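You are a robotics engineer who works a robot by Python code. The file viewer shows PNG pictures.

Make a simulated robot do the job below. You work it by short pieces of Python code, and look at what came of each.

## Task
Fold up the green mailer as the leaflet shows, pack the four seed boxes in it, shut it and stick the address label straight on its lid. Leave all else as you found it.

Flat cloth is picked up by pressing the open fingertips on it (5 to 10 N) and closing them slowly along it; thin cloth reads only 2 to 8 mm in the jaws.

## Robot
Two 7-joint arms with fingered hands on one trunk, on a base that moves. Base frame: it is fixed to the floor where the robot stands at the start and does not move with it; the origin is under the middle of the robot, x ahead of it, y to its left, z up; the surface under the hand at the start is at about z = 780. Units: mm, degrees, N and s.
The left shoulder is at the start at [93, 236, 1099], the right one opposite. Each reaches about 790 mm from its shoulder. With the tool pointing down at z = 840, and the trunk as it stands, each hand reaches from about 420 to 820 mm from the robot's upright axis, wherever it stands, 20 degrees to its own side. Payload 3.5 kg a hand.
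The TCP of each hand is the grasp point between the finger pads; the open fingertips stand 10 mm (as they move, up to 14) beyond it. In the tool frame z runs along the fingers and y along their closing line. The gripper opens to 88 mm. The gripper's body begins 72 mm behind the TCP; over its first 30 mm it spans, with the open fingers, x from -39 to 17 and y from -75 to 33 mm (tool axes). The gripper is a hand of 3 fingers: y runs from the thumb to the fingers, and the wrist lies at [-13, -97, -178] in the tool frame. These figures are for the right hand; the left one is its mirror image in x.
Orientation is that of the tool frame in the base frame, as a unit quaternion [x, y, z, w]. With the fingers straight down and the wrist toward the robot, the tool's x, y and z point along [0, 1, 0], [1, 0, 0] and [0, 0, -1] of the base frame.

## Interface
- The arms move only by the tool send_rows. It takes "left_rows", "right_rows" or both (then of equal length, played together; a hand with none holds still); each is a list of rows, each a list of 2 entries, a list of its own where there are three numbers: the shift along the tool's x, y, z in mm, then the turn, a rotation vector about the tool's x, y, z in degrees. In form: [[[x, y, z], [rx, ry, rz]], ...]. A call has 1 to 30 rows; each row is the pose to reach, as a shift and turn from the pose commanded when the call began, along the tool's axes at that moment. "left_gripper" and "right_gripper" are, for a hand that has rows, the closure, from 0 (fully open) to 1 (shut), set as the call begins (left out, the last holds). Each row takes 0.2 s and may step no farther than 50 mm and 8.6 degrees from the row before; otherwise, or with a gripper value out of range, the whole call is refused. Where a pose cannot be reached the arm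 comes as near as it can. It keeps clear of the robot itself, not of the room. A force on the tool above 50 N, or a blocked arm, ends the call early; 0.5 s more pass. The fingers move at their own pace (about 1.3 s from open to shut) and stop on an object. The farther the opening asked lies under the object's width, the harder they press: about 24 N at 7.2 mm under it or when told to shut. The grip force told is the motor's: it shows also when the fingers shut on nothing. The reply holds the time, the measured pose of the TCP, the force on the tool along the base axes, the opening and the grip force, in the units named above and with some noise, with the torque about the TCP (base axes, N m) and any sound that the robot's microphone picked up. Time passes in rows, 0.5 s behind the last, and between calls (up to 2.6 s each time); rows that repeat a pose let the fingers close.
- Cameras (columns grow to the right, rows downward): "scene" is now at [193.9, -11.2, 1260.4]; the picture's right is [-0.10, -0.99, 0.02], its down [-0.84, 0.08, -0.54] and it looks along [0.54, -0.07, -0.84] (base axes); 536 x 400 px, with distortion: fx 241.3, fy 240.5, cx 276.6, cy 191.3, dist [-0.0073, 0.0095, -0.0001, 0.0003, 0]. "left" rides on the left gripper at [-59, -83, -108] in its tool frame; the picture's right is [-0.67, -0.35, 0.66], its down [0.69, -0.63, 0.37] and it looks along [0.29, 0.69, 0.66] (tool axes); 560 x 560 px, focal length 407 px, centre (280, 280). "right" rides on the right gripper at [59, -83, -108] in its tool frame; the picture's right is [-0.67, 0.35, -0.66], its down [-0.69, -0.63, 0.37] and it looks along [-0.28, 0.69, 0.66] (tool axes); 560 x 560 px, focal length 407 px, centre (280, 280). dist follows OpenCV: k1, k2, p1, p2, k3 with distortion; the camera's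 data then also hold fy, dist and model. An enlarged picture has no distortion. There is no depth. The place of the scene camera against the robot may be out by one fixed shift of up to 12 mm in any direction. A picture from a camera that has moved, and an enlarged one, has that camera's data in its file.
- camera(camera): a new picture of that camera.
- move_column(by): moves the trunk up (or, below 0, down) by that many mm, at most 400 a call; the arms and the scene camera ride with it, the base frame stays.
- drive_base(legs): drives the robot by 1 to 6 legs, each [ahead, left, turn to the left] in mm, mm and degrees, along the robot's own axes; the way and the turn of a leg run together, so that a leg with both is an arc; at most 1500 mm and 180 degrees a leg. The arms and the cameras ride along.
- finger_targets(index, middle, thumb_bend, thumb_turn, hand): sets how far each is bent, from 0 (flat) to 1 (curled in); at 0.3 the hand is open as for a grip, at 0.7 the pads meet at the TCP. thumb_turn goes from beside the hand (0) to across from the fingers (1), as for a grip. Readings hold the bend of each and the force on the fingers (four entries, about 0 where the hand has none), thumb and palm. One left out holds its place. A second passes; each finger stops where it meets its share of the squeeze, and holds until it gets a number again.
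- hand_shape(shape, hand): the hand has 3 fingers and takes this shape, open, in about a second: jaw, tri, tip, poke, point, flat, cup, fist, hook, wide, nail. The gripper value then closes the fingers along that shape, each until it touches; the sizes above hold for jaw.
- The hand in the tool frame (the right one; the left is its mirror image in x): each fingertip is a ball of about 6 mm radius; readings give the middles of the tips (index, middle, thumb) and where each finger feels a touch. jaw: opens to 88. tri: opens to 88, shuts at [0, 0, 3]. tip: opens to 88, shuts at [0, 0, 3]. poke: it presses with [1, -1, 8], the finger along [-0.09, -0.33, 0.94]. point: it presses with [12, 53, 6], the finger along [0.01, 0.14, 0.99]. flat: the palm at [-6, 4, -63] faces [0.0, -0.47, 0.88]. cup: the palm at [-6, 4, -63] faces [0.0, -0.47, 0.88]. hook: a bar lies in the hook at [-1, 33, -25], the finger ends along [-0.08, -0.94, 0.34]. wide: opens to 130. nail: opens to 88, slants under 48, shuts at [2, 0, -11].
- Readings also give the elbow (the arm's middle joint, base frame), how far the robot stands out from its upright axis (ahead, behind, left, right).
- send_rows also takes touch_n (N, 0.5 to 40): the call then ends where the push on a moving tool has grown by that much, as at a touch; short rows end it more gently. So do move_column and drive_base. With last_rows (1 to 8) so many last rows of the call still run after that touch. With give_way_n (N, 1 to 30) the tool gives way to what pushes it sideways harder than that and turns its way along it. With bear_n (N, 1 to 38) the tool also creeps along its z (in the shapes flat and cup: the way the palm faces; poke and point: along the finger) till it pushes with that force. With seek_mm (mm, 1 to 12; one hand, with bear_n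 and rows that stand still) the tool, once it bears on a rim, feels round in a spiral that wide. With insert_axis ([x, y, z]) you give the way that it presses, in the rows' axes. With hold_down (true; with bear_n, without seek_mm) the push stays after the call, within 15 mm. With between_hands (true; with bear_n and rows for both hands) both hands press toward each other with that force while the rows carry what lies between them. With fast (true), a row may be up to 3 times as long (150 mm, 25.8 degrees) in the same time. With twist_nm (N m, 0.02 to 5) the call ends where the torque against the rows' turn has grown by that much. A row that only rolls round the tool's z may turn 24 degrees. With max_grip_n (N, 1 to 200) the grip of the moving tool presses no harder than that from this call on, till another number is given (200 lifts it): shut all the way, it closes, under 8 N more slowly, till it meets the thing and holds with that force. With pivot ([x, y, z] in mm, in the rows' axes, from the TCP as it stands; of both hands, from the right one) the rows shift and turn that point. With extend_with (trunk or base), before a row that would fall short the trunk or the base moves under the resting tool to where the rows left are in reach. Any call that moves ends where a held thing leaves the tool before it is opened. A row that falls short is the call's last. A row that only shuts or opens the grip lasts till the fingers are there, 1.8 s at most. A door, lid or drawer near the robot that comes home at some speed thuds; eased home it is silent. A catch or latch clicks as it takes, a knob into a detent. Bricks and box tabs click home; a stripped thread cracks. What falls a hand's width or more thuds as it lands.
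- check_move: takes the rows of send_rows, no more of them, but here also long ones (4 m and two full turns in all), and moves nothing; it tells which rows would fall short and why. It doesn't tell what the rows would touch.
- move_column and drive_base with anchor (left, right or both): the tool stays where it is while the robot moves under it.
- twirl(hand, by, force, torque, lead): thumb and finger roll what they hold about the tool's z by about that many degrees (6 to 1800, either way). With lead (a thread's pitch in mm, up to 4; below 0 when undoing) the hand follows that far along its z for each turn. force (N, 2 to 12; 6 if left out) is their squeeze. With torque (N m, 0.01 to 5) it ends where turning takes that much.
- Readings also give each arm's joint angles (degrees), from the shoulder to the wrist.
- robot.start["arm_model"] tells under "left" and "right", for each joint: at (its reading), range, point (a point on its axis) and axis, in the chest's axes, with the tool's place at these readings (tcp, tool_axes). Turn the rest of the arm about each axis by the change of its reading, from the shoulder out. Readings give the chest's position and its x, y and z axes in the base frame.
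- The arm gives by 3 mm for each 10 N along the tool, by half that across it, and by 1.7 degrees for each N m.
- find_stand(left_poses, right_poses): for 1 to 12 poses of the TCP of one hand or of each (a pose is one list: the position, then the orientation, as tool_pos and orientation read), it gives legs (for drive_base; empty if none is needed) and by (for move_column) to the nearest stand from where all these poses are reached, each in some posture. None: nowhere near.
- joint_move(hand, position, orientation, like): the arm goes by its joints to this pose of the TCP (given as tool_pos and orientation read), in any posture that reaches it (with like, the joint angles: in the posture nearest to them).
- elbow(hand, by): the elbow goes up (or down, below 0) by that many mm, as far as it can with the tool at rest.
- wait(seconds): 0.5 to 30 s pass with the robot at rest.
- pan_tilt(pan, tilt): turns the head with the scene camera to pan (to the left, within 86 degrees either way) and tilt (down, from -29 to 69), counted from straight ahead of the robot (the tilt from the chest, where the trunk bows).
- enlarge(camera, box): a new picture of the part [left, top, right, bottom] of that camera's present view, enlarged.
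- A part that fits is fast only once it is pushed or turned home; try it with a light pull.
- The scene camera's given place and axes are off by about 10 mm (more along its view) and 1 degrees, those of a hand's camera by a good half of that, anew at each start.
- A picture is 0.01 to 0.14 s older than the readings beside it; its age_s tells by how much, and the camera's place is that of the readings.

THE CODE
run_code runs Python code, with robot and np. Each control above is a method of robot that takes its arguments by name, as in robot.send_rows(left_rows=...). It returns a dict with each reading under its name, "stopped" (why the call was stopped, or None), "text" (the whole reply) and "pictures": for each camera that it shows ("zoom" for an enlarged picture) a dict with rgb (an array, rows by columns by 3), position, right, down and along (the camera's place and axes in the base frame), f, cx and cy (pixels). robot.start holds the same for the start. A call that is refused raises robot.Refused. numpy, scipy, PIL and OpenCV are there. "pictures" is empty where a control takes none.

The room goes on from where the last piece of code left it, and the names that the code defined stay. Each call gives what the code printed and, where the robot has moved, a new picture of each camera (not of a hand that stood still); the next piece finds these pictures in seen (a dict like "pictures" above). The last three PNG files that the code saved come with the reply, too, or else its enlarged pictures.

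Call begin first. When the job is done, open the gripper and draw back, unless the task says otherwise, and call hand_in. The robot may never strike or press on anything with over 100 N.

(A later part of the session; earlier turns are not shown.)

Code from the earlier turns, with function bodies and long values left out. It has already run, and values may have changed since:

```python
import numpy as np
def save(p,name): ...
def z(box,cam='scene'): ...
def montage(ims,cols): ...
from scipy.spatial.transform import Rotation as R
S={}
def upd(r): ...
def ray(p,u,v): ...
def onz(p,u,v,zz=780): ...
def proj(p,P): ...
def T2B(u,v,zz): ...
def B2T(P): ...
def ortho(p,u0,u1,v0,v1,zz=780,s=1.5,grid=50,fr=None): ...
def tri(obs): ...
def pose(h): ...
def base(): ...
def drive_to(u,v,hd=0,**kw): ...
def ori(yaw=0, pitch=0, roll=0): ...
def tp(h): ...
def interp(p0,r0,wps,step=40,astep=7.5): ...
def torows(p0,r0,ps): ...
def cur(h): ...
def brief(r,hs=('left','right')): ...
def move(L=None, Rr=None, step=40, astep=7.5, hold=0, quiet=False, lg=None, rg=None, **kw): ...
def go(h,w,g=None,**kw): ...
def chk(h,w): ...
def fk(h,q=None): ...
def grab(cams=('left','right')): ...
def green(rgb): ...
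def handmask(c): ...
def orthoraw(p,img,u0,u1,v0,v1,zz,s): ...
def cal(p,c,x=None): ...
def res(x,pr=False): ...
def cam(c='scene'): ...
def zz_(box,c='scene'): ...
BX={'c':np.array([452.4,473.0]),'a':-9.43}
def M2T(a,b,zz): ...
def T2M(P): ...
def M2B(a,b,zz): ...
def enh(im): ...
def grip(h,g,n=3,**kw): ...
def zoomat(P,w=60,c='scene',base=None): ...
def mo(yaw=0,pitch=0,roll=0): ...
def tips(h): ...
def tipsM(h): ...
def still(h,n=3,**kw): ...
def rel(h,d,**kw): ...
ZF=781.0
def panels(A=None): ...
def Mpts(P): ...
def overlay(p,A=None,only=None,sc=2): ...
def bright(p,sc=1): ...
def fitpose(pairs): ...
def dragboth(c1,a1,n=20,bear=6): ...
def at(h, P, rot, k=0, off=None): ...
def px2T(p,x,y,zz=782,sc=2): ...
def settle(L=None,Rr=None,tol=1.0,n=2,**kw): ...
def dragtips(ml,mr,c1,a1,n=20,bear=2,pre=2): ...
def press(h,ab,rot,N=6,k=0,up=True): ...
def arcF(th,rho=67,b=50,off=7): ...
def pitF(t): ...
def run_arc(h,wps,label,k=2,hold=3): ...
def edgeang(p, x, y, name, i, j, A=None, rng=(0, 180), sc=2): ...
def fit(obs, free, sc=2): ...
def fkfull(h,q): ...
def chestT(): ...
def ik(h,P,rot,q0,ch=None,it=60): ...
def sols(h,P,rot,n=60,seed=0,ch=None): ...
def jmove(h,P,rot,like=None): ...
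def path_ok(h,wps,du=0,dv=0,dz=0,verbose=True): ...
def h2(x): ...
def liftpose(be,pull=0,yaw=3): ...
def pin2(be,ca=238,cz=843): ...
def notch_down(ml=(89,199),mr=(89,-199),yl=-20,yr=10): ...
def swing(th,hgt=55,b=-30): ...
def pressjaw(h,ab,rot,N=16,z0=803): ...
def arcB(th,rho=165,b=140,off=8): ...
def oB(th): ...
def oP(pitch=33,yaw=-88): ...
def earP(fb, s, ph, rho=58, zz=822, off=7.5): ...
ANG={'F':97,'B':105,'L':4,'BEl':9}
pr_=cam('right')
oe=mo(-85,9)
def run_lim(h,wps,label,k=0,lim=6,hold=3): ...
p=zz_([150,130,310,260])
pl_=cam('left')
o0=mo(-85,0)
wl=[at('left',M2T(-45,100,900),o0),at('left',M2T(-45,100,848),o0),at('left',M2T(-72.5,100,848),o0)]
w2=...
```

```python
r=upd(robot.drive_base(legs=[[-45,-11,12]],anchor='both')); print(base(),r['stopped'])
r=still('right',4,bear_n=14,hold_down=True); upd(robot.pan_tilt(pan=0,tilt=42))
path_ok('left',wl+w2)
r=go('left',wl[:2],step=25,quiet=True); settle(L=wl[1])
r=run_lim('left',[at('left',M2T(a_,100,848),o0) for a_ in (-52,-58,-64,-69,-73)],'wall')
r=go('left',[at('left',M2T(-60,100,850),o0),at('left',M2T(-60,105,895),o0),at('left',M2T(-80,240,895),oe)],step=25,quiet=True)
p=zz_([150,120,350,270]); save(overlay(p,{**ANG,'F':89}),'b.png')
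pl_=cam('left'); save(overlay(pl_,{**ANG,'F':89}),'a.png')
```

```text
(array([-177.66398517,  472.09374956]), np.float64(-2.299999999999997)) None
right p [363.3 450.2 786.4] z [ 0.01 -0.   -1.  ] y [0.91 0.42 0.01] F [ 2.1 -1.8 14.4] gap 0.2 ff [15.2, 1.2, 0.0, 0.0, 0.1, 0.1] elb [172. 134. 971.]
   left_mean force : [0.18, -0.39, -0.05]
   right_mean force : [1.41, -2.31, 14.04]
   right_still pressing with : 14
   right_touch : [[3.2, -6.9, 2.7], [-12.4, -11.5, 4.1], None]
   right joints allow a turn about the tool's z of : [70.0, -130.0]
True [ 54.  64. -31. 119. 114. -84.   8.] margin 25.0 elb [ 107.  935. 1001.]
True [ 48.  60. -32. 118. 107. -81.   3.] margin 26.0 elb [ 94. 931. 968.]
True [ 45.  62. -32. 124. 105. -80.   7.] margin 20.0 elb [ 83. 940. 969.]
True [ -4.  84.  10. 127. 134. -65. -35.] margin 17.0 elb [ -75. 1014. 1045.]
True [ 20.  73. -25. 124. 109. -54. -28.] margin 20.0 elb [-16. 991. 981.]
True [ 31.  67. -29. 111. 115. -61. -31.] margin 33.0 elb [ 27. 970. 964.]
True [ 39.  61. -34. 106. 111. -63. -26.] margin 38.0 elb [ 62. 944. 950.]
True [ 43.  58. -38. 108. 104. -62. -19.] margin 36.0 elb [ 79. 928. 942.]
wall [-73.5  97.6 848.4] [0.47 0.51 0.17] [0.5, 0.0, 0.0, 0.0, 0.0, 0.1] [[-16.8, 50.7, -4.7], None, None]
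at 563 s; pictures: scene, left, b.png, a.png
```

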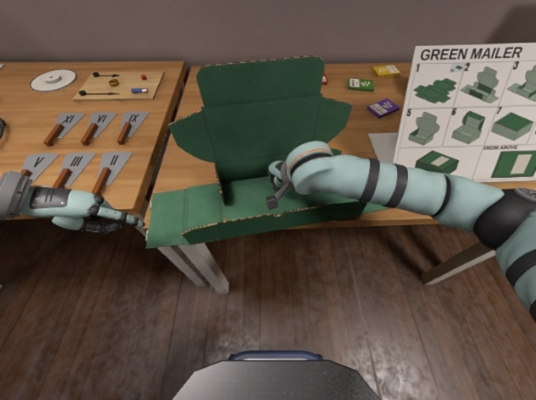

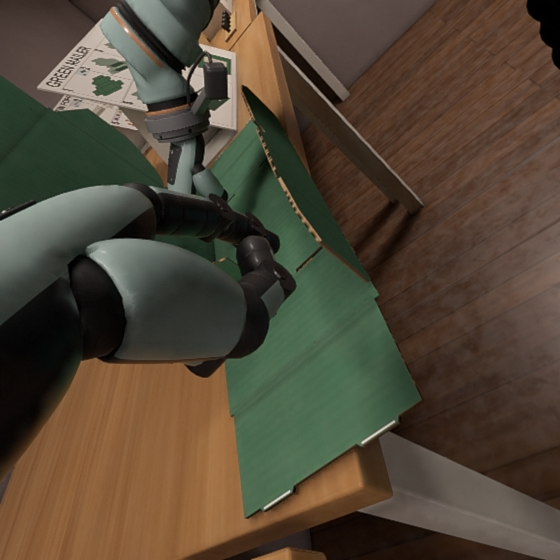

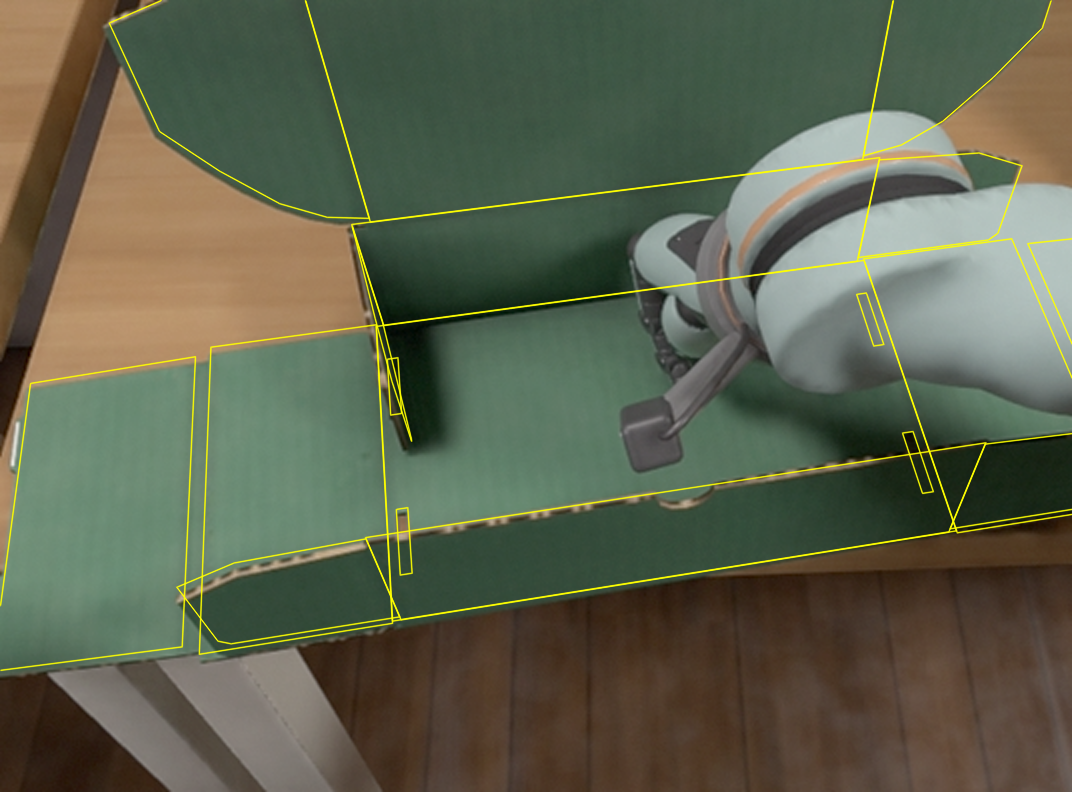

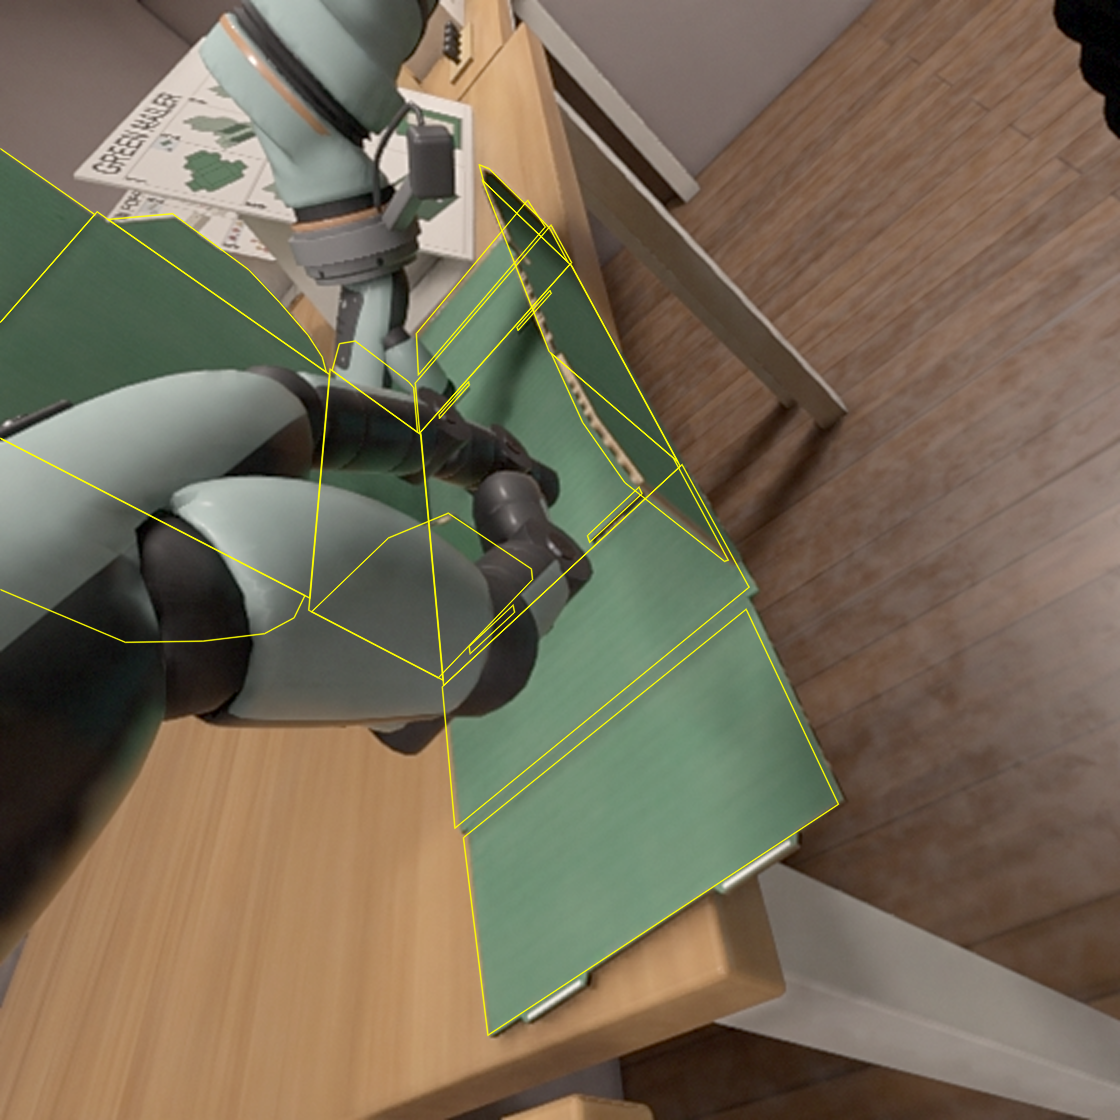

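```python
ANG['F']=89; BX['c']=BX['c']+[-1.5,0]
of=mo(-66,9)
wl=[at('left',M2T(-115,235,860),of),at('left',earP(-1,1,-20,57,792),of)]
r=go('left',wl,step=20,quiet=True); settle(L=wl[-1]); print(tipsM('left'))
for phs in ([-10,0,8,15,22,30],[38,46,54,62,70,78],[86,94,102,110,116,121]):
    r=run_lim('left',[at('left',earP(-1,1,t,57,792),of) for t in phs],phs[-1])
    if r['stopped']: break
p=zz_([170,120,330,240]); save(overlay(p,{**ANG,'FEl':121}),'a.png')
if not r['stopped']:
    r=go('left',[at('left',earP(-1,1,t,57,793),of) for t in (113,106,98,90,82,74,66)]+[at('left',M2T(-25,200,802),of),at('left',M2T(-25,200,900),of)],quiet=True,step=25)
    p=zz_([170,120,330,240]); save(overlay(p,{**ANG,'FEl':90}),'b.png')
```

```text
[[-103.8  168.1  793.1]
 [-112.2  234.8  830.5]
 [-118.8  193.5  809.7]]
30 [-57.3 170.4 789.1] [-1.25  0.15  0.26] [1.1, 0.0, 0.0, 0.0, 0.0, 0.2] [[-9.4, 57.8, 4.4], None, None]
78 [-23.1 136.  794.1] [-0.43  0.89 -0.43] [0.9, 0.0, 0.0, 0.0, 0.0, 0.0] [[-16.5, 58.3, 3.6], None, None]
121 [-25.1  94.7 793. ] [-0.1   0.99 -0.31] [0.8, 0.0, 0.0, 0.1, 0.0, 0.1] [[-15.9, 56.8, 4.5], None, None]
at 578 s; pictures: scene, left, a.png, b.png
```

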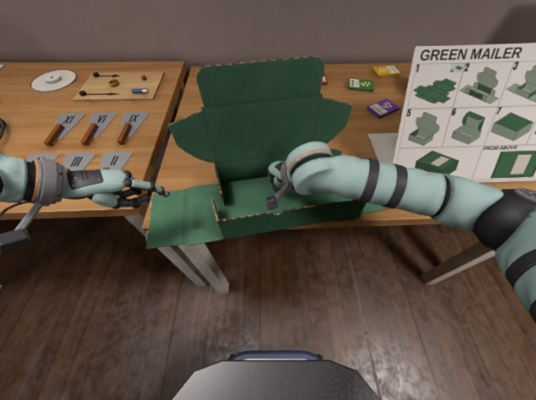

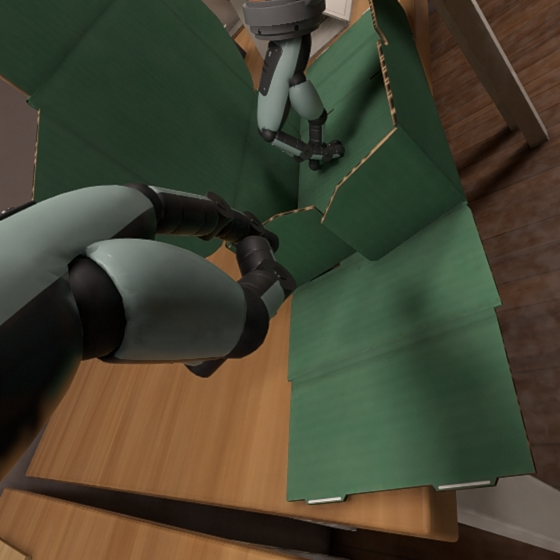

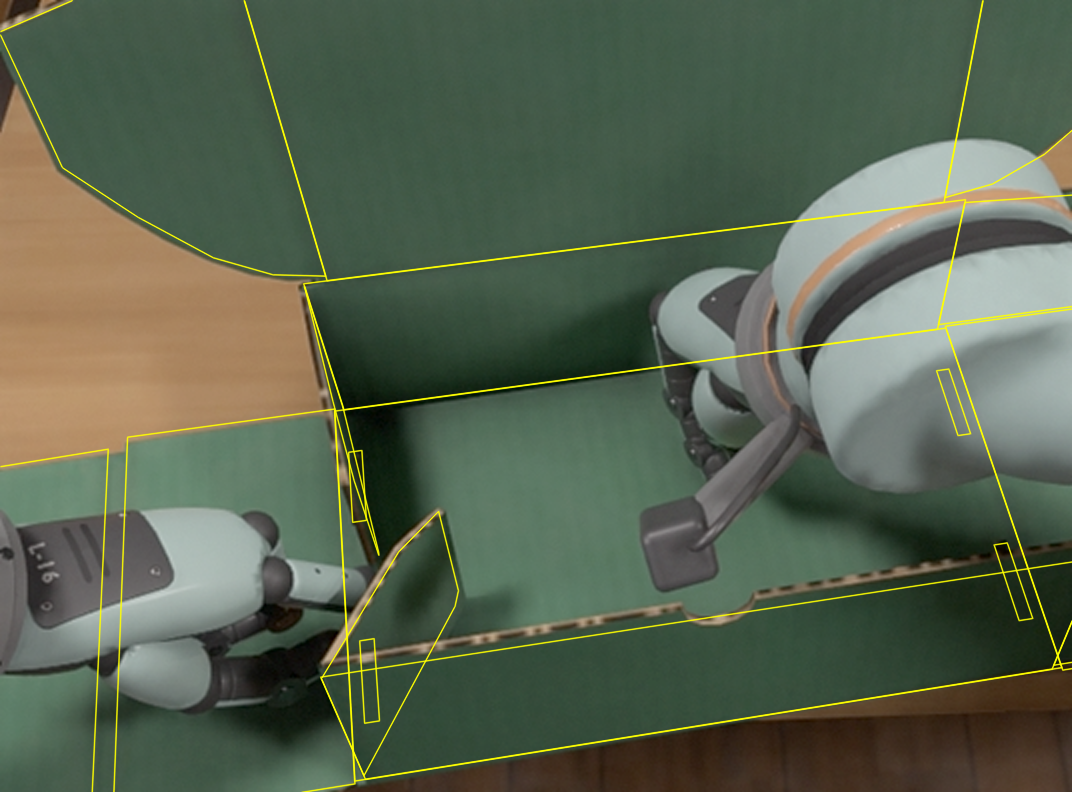

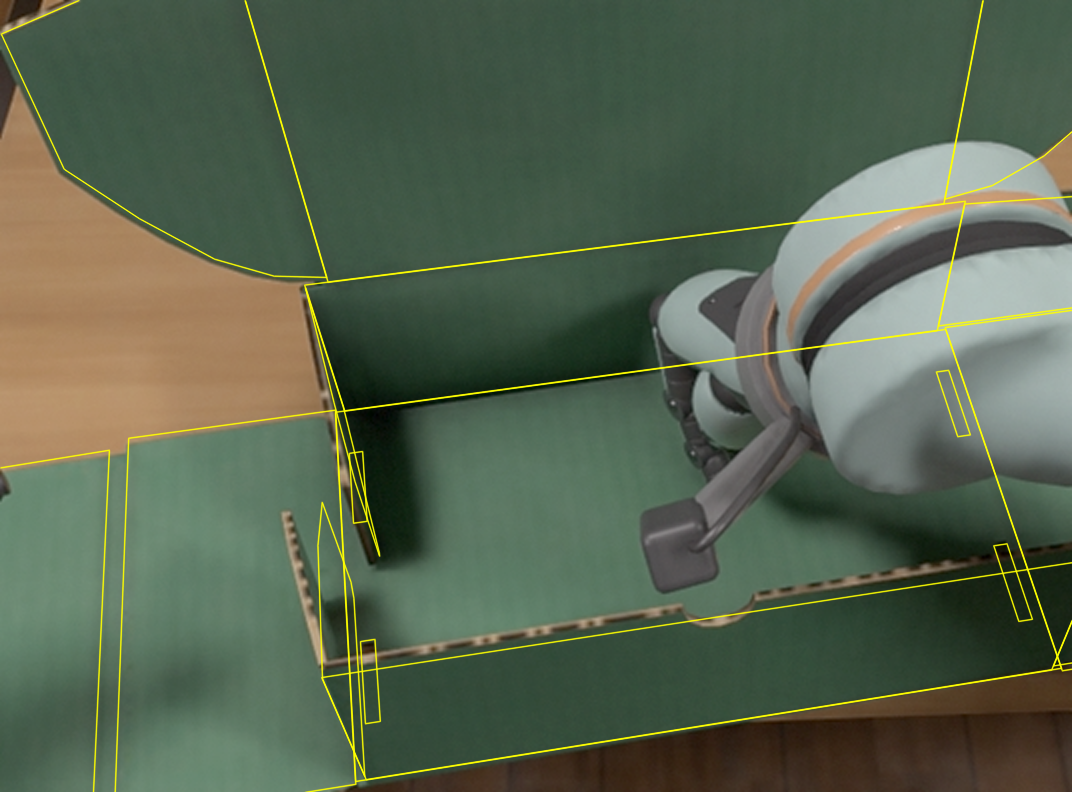

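```python
r=go('left',[at('left',M2T(-25,160,800),of),at('left',earP(-1,1,70,57,793),of)],step=25,quiet=True)
r=run_lim('left',[at('left',earP(-1,1,t,57,793),of) for t in (80,90,100,108,116,122,127)],127)
r=go('left',[at('left',earP(-1,1,t,57,793),of) for t in (120,113,106,98,90,82,74,66)]+[at('left',M2T(-25,185,802),of),at('left',M2T(-25,185,890),of)],quiet=True,step=25)
o1=mo(-70,0)
wl=[at('left',M2T(28,96,885),o1),at('left',M2T(28,96,842),o1)]
r=go('left',wl,step=25,quiet=True); settle(L=wl[1])
r=run_lim('left',[at('left',M2T(28,b_,842),o1) for b_ in (101,106,110,113)],'nudge')
r=go('left',[at('left',M2T(28,103,843),o1),at('left',M2T(25,103,885),o1),at('left',M2T(-10,190,910),of)],quiet=True,step=25)
p=zz_([170,120,330,240]); save(overlay(p,{**ANG,'F':91,'FEl':90,'BEl':90}),'b.png')
```

```text
127 [-25.8  86.9 790.1] [0.33 1.35 0.26] [0.8, 0.0, 0.0, 0.1, 0.0, 0.0] [[-15.5, 57.1, 4.1], None, None]
nudge [ 27.6 111.2 841.4] [-0.18 -0.24 -0.25] [0.0, 0.1, 0.0, 0.0, 0.0, 0.0] None
at 594 s; pictures: scene, left, b.png
```

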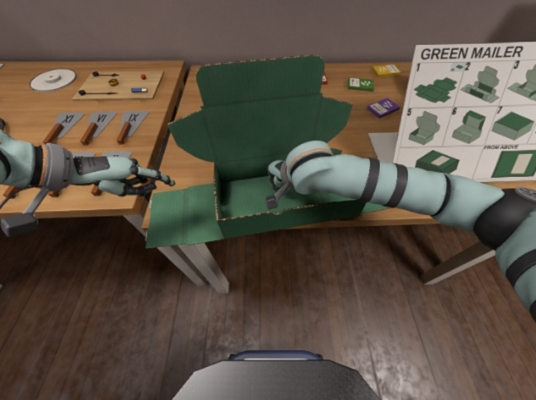

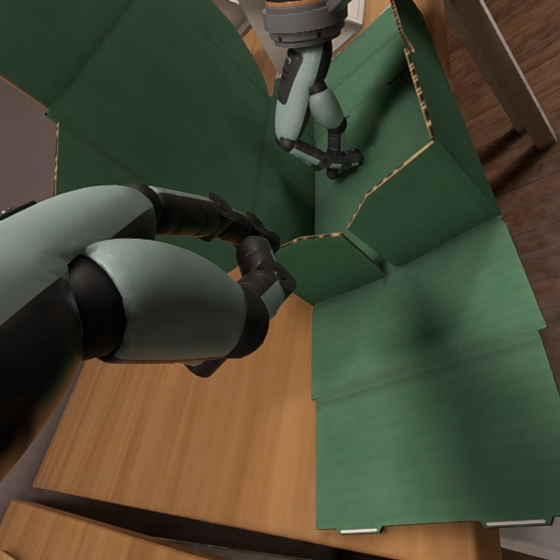

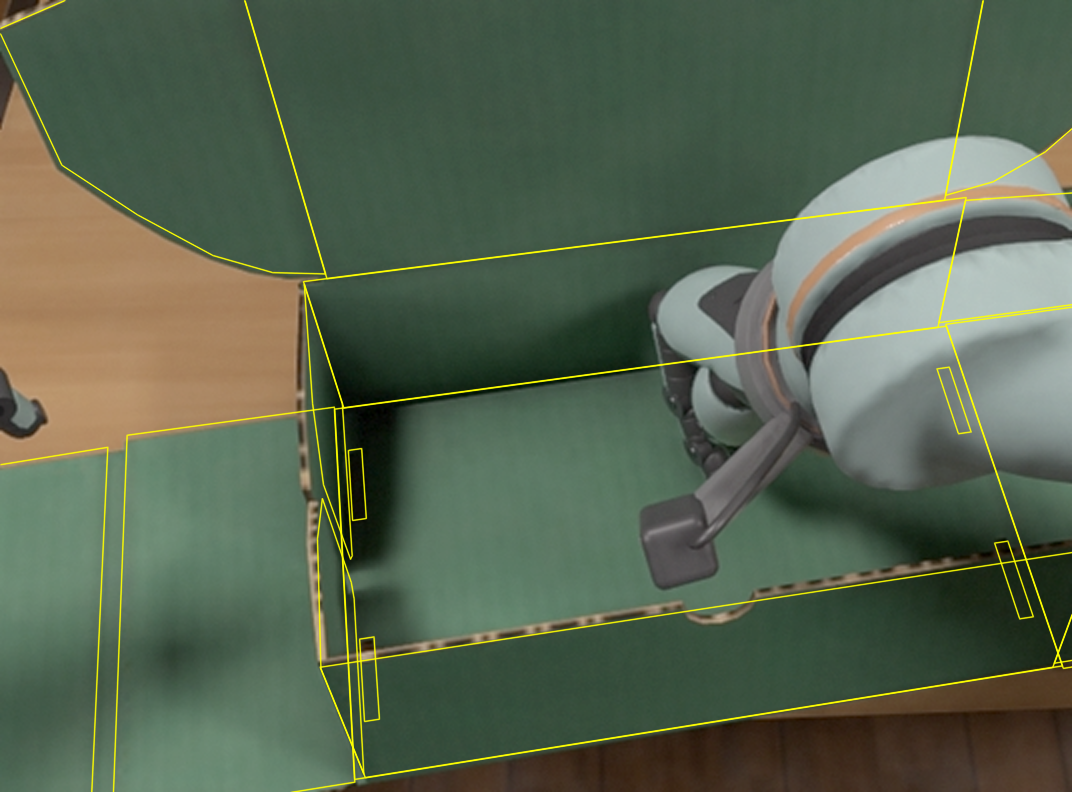

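```python
ANG.update(F=92,FEl=88,BEl=86)
pr,rr=tp('right')
r=go('right',[(pr+[-3,0,22],rr),(M2T(22,-62,815),mo(8,0))],quiet=True,step=15)
grip('right',0.8,2,max_grip_n=24); grip('right',1.0,4)
pressjaw('right',(44,-62),mo(8,0),N=16)
upd(robot.hand_shape(shape='nail',hand='left')); grip('left',0.5,5)
pl_=cam('left'); save(overlay(pl_),'a.png')
p=zz_([140,40,400,270]); save(overlay(p),'b.png'); print(S['left_fingertips'])
```

```text
press right [ 45.8 -59.6 787.1] [3.84, -2.45, 13.47]
[[0.8, 28.2, -10.2], [7.1, -3.0, -39.9], [0.7, -29.4, -11.4]]
at 611 s; pictures: scene, right, left, a.png, b.png
```

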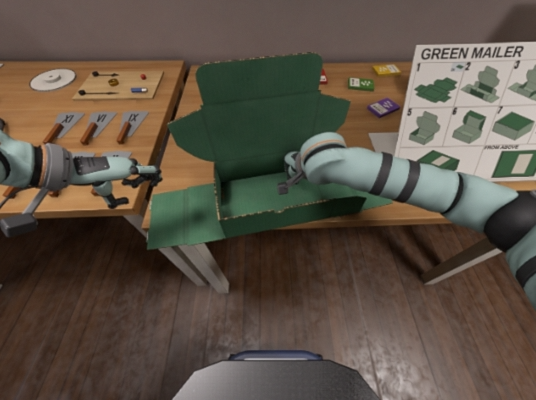

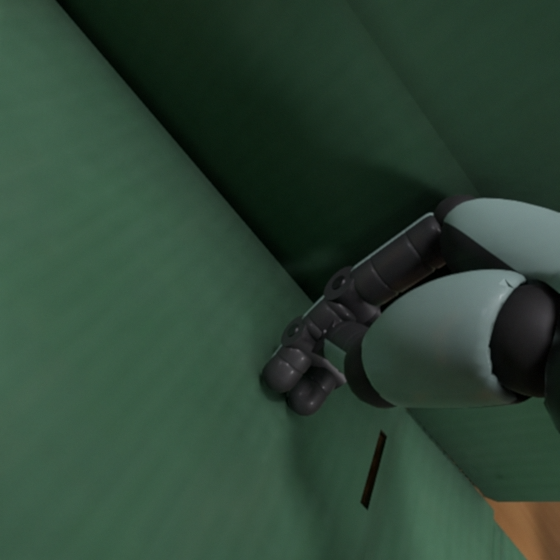

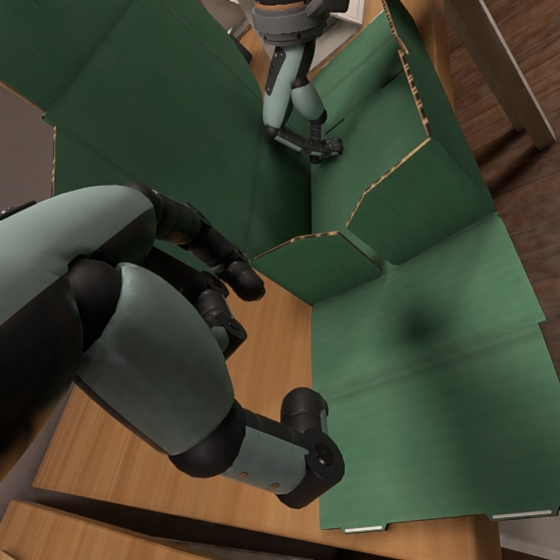

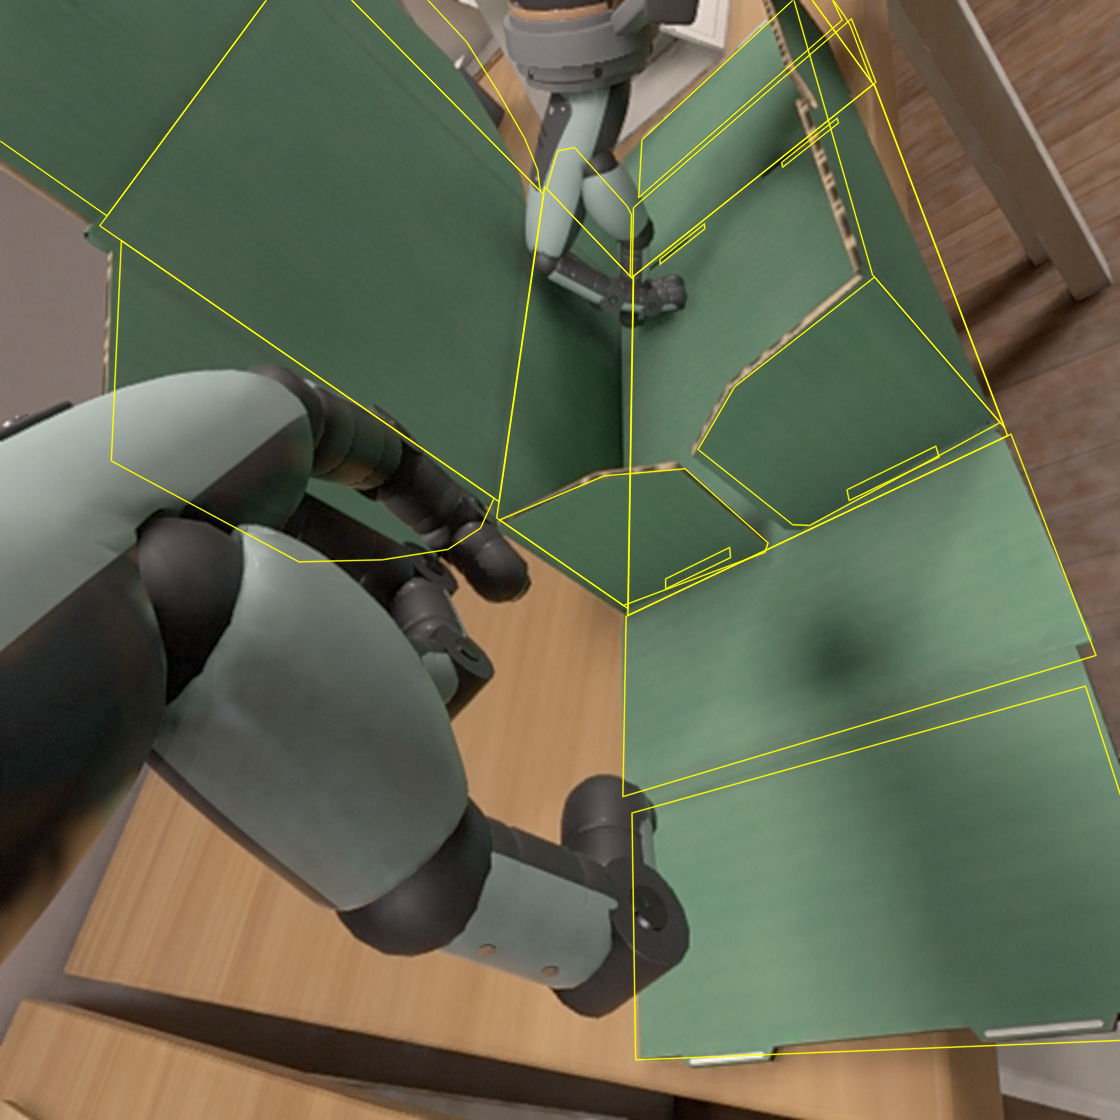

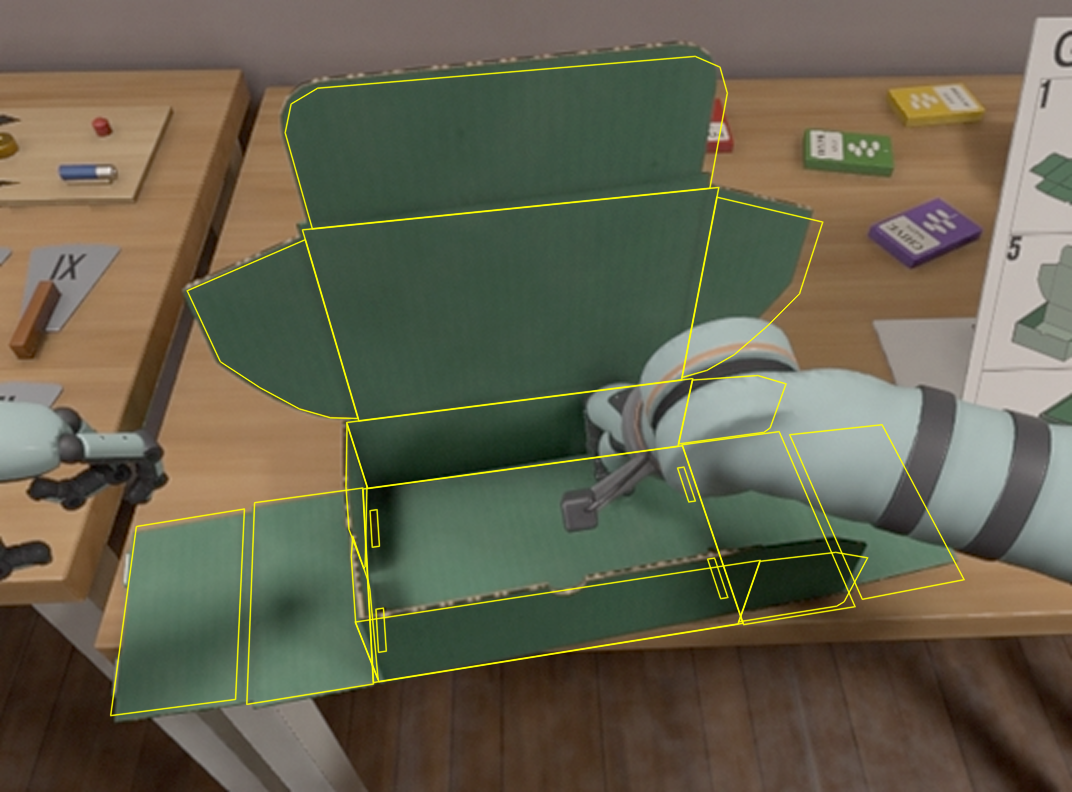

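```python
pr_=cam('right')
fit([(p,'Il',1,114,720),(p,'Il',2,137,528),(p,'Ir',1,957,563),(p,'Wr',5,812,208),(p,'Wl',5,185,288),(pl_,'Il',2,640,1059),(pl_,'Sl',2,624,797),(pl_,'Sl',1,1089,644),(pl_,'F',2,860,277),(pl_,'L',2,87,234),(pl_,'BEl',5,497,519),(pl_,'BEl',3,678,465),(pl_,'FEl',3,694,450),(pr_,'slotr1',(0,3),764,862),(pr_,'slotr1',(1,2),730,1014)][:13],['u','v','a','F','B','L','BEl','FEl'])
save(overlay(pl_),'a.png'); save(overlay(pr_),'b.png')
print(panels(ANG)['Wl'].round(1))
```

```text
{'u': np.float64(340.5), 'v': np.float64(466.1), 'a': np.float64(9.7), 'F': np.float64(93.0), 'B': np.float64(92.1), 'L': np.float64(-1.7), 'BEl': np.float64(87.0), 'FEl': np.float64(88.7)} res [ 0.6 -1.3 -1.   0.3  1.5  0.4  1.1  0.7  0.6 -0.5  0.3  0.8 -0.8  0.3
  1.  -0.5 -0.8 -1.1  2.5  1.7 -0.8  1.9  0.9 -0.  -0.8  0.1]
[[ 74.7 110.   78.5]
 [ 74.7 127.   82.5]
 [ 74.7 144.   94.5]
 [ 74.5 162.  117.4]
 [ 74.4 177.5 142.4]
 [ 74.1 177.5 195.4]
 [ 73.9 110.  219.4]]
at 611 s; pictures: a.png, b.png
```

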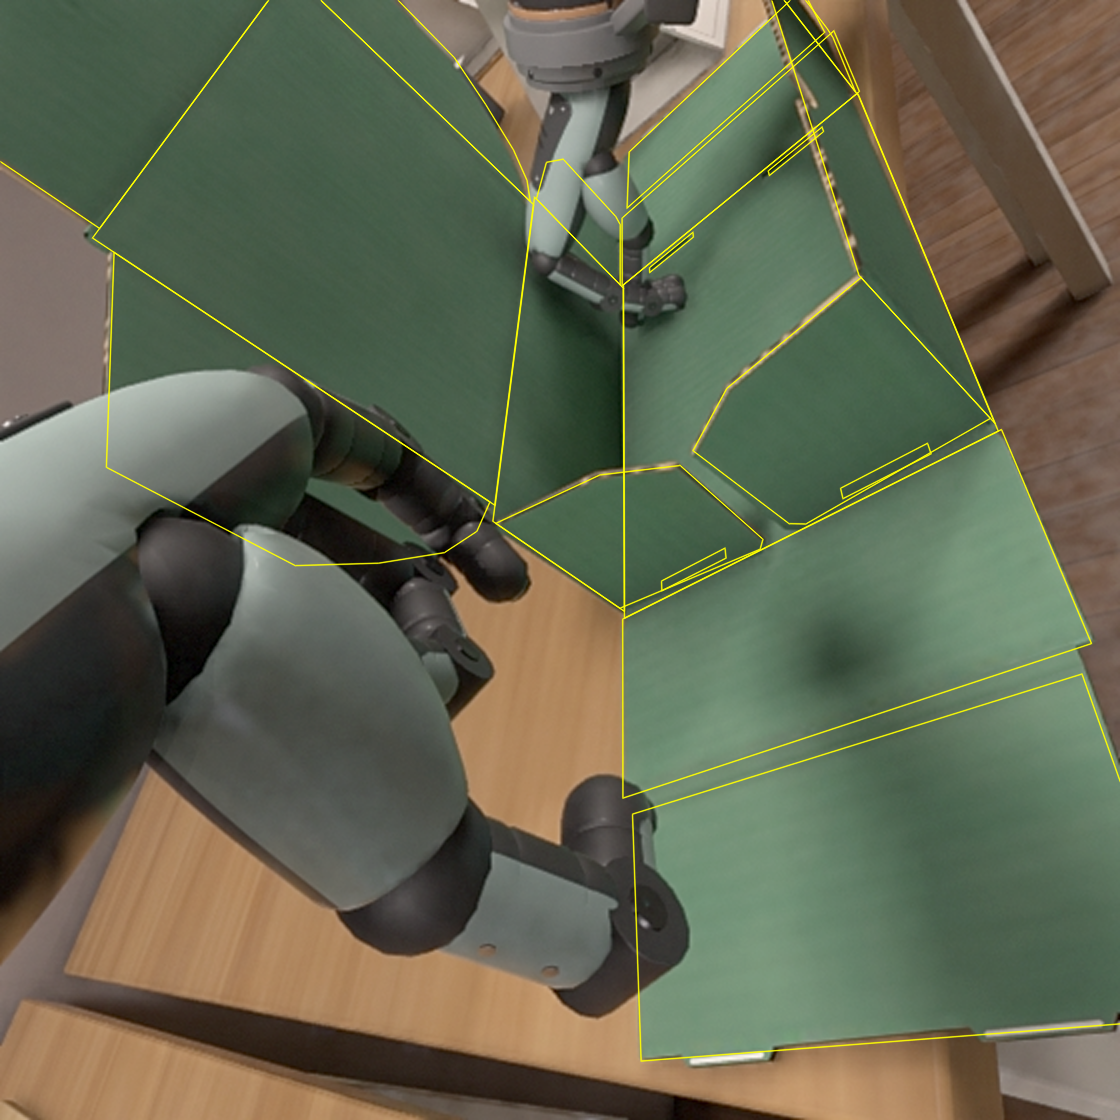

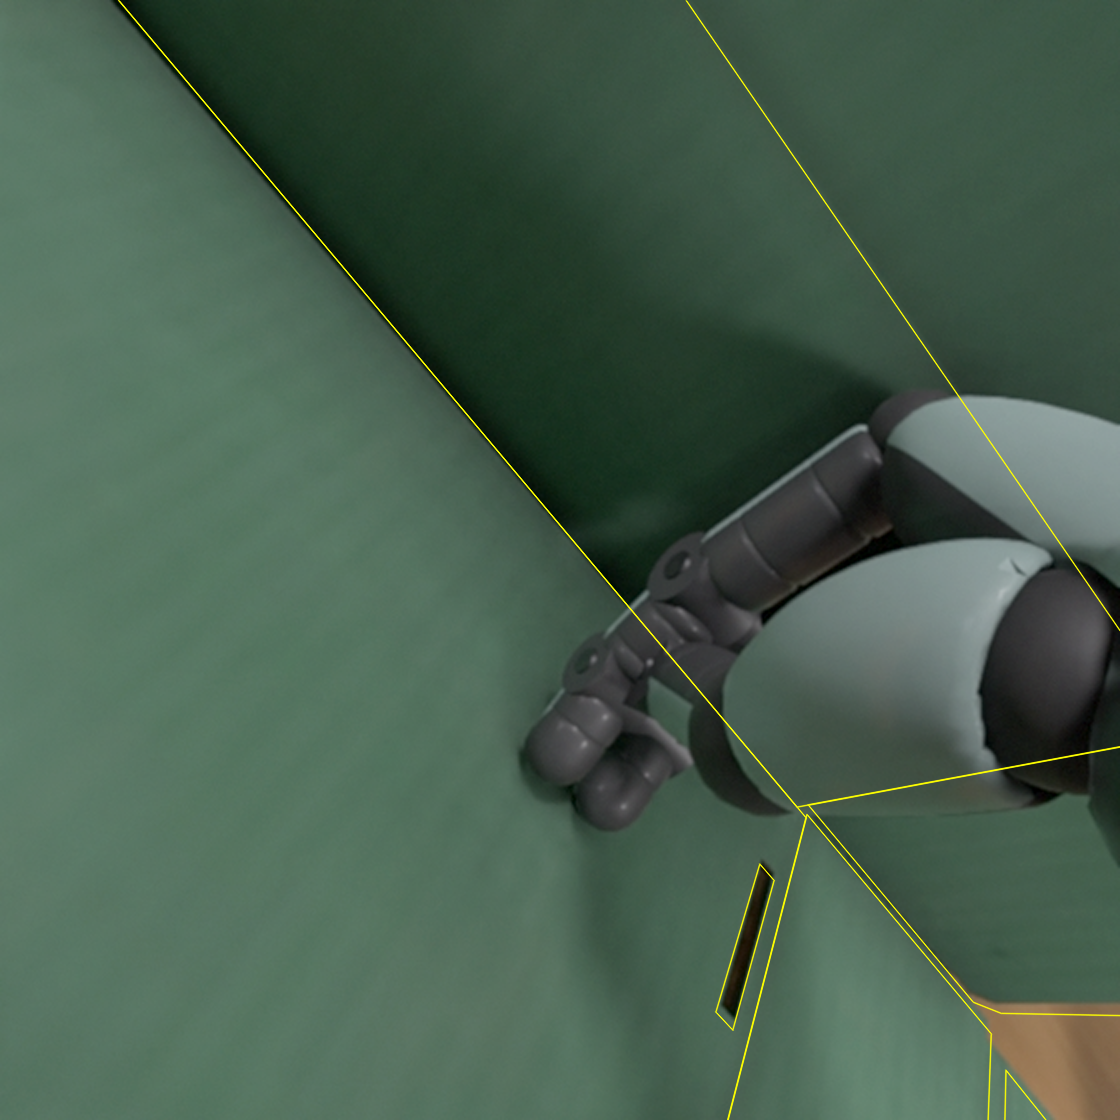

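```python
pr,rr=tp('right'); Q=R.from_rotvec(np.array([-np.sin(np.radians(BX['a'])),np.cos(np.radians(BX['a'])),0])*np.radians(6))
r=go('right',(pr,Q*rr),astep=1.5,hold=3,bear_n=16,hold_down=True)
upd(robot.hand_shape(shape='point',hand='left')); upd(robot.wait(seconds=1))
o0=mo(-80,0)
wl=[at('left',M2T(-50,85,905),o0),at('left',M2T(-50,85,848),o0)]
r=go('left',wl,step=25,quiet=True); settle(L=wl[1])
r=run_lim('left',[at('left',M2T(a_,85,848),o0) for a_ in (-58,-64,-69,-73,-75)],'wall')
r=go('left',[at('left',M2T(-60,85,850),o0),at('left',M2T(-60,90,900),o0),at('left',M2T(-10,190,910),of)],step=25,quiet=True)
pl_=cam('left'); save(overlay(pl_,{**ANG,'F':89,'B':89}),'a.png')
```

```text
right p [389.7 415.7 786. ] z [-0.1  -0.01 -0.99] y [ 0.96  0.28 -0.1 ] F [ 6.7 -1.5 15.1] gap 0.0 ff [14.0, 2.6, 0.0, 0.0, 0.0, 0.0] elb [168. 128. 981.]
   left_mean force : [-0.09, 0.15, 0.57]
   right_mean force : [5.27, -2.41, 16.0]
   right_still pressing with : 16
   right_touch : [[1.9, -7.1, 3.0], [-5.7, -9.3, 4.2], None]
   right joints allow a turn about the tool's z of : [70.0, -110.0]
wall [-73.2  86.4 846.5] [0.39 0.09 0.02] [0.5, 0.0, 0.0, 0.1, 0.0, 0.0] [[-16.6, 50.2, -12.0], None, None]
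at 623 s; pictures: scene, right, left, a.png
```

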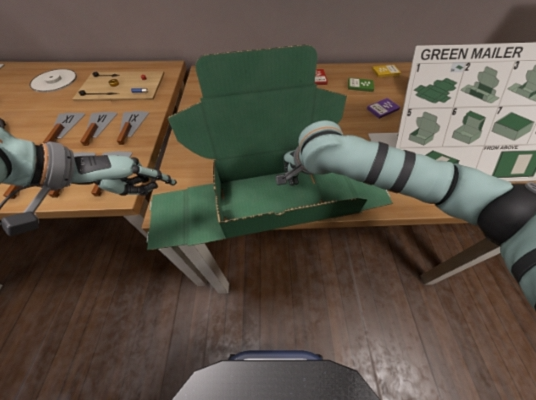

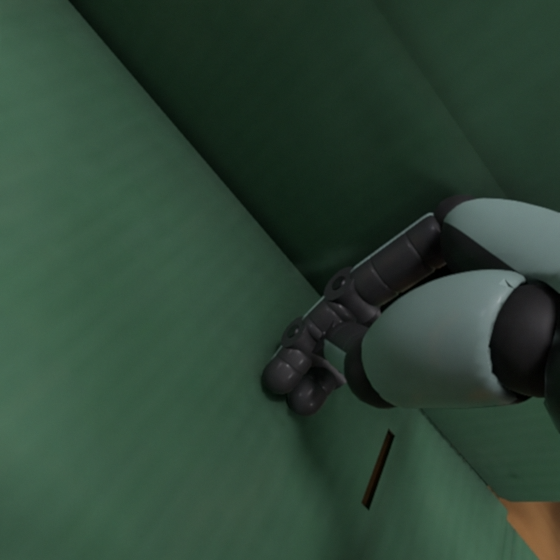

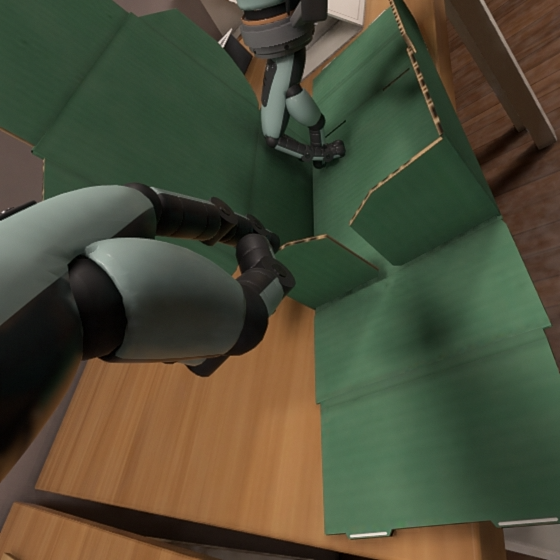

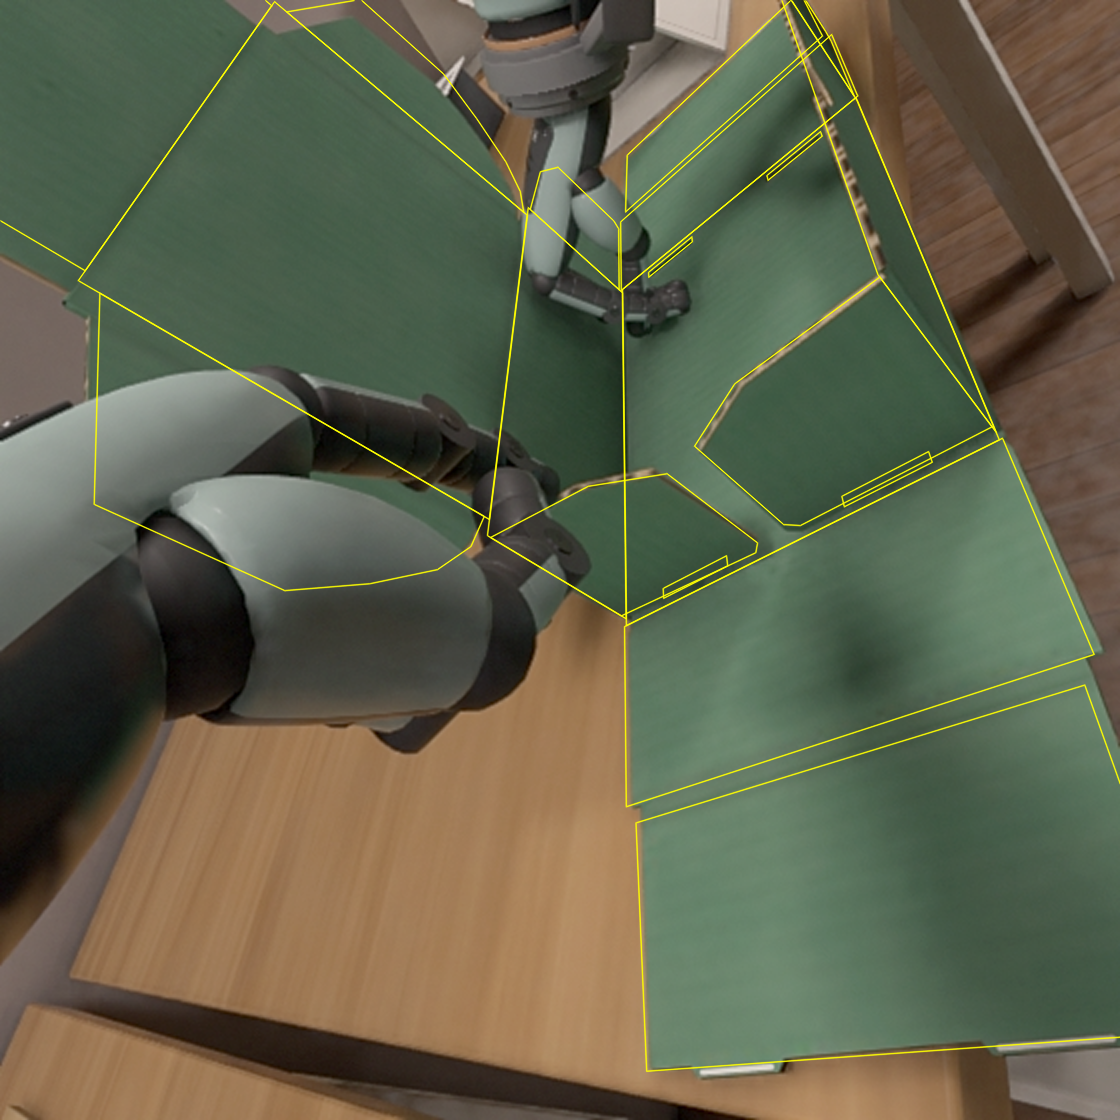

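```python
ANG.update(F=89,B=87)
def sideP(s,th,ps,rho,a,off=7.5):
    t=np.radians(th); q=np.radians(ps)
    P=np.array([121.5,ZF])+78*np.array([np.cos(t),np.sin(t)])+7*np.array([np.cos(t+q/2),np.sin(t+q/2)])+rho*np.array([np.cos(t+q),np.sin(t+q)])+off*np.array([np.sin(t+q),-np.cos(t+q)])
    return M2T(a,s*P[0],P[1])
upd(robot.hand_shape(shape='nail',hand='left')); grip('left',0.5,6); print(S['left_fingertips'])
def oS(s,pitch,yaw=85): return mo(-s*yaw,pitch)
def ph1(s,th): return at('left' if s>0 else 'right',sideP(s,th,min(th,12)*0.8,65,np.interp(th,[15,60],[-61,-25])),oS(s,np.interp(th,[0,45,90],[27,22,12])),2)
wl=[at('left',M2T(-61,305,870),oS(1,27),2),at('left',M2T(-61,303,770),oS(1,27),2)]
path_ok('left',wl+[ph1(1,t) for t in (0,30,60,88)]+[at('left',sideP(1,90,ps,62,-25),oS(1,0),2) for ps in (60,115)])
r=go('left',wl,step=20,quiet=True); settle(L=wl[1]); print(tipsM('left'))
r=run_lim('left',[at('left',M2T(-61,b_,770),oS(1,27),2) for b_ in (292,282,272)],'in',2)
for ths in ([0,3,6,10,14,18],[23,28,33,38,43,48]):
    r=run_lim('left',[ph1(1,t) for t in ths],ths[-1],2)
    if r['stopped']: break
p=zz_([120,90,340,270]); save(overlay(p,{**ANG,'Sl':48,'Il':10}),'b.png')
```

```text
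[[0.5, 28.6, -11.2], [7.9, -2.6, -38.8], [0.2, -28.5, -11.0]]
True [  6.  64.   8. 116. 138. -73. -39.] margin 26.0 elb [-62. 984. 941.]
True [  5.  53.   0. 107. 131. -74. -51.] margin 33.0 elb [-74. 953. 890.]
True [  8.  51.  -4. 110. 126. -71. -47.] margin 34.0 elb [-62. 946. 883.]
True [ 17.  61.  -4. 118. 125. -69. -29.] margin 26.0 elb [-17. 970. 930.]
True [ 39.  64. -18. 118. 119. -69. -12.] margin 26.0 elb [ 62. 956. 968.]
True [ 58.  59. -33. 116. 109. -71.   6.] margin 28.0 elb [130. 914. 993.]
True [ 72.  48. -48. 109. 103. -79.  18.] margin 35.0 elb [ 181.  852. 1006.]
True [ 66.  44. -51. 105.  94. -75.  14.] margin 39.0 elb [173. 840. 968.]
[[-55.9 252.3 796.7]
 [-52.1 293.2 807.1]
 [-60.6 302.9 770.6]]
in [-62.5 272.2 771.5] [ 0.12 -0.04  0.44] [0.1, 0.1, 0.1, 0.0, 0.0, 0.1] None
18 [-59.3 261.5 830.6] [-0.87  0.6  -0.97] [0.0, 0.1, 0.0, 0.0, 0.8, 0.0] [None, None, [-0.8, -25.0, -14.8]]
48 [-35.4 220.6 894.3] [-0.36  0.43 -0.37] [0.0, 0.0, 0.1, 0.0, 0.8, 0.0] [None, None, [-1.0, -22.7, -11.6]]
at 639 s; pictures: scene, left, b.png
```

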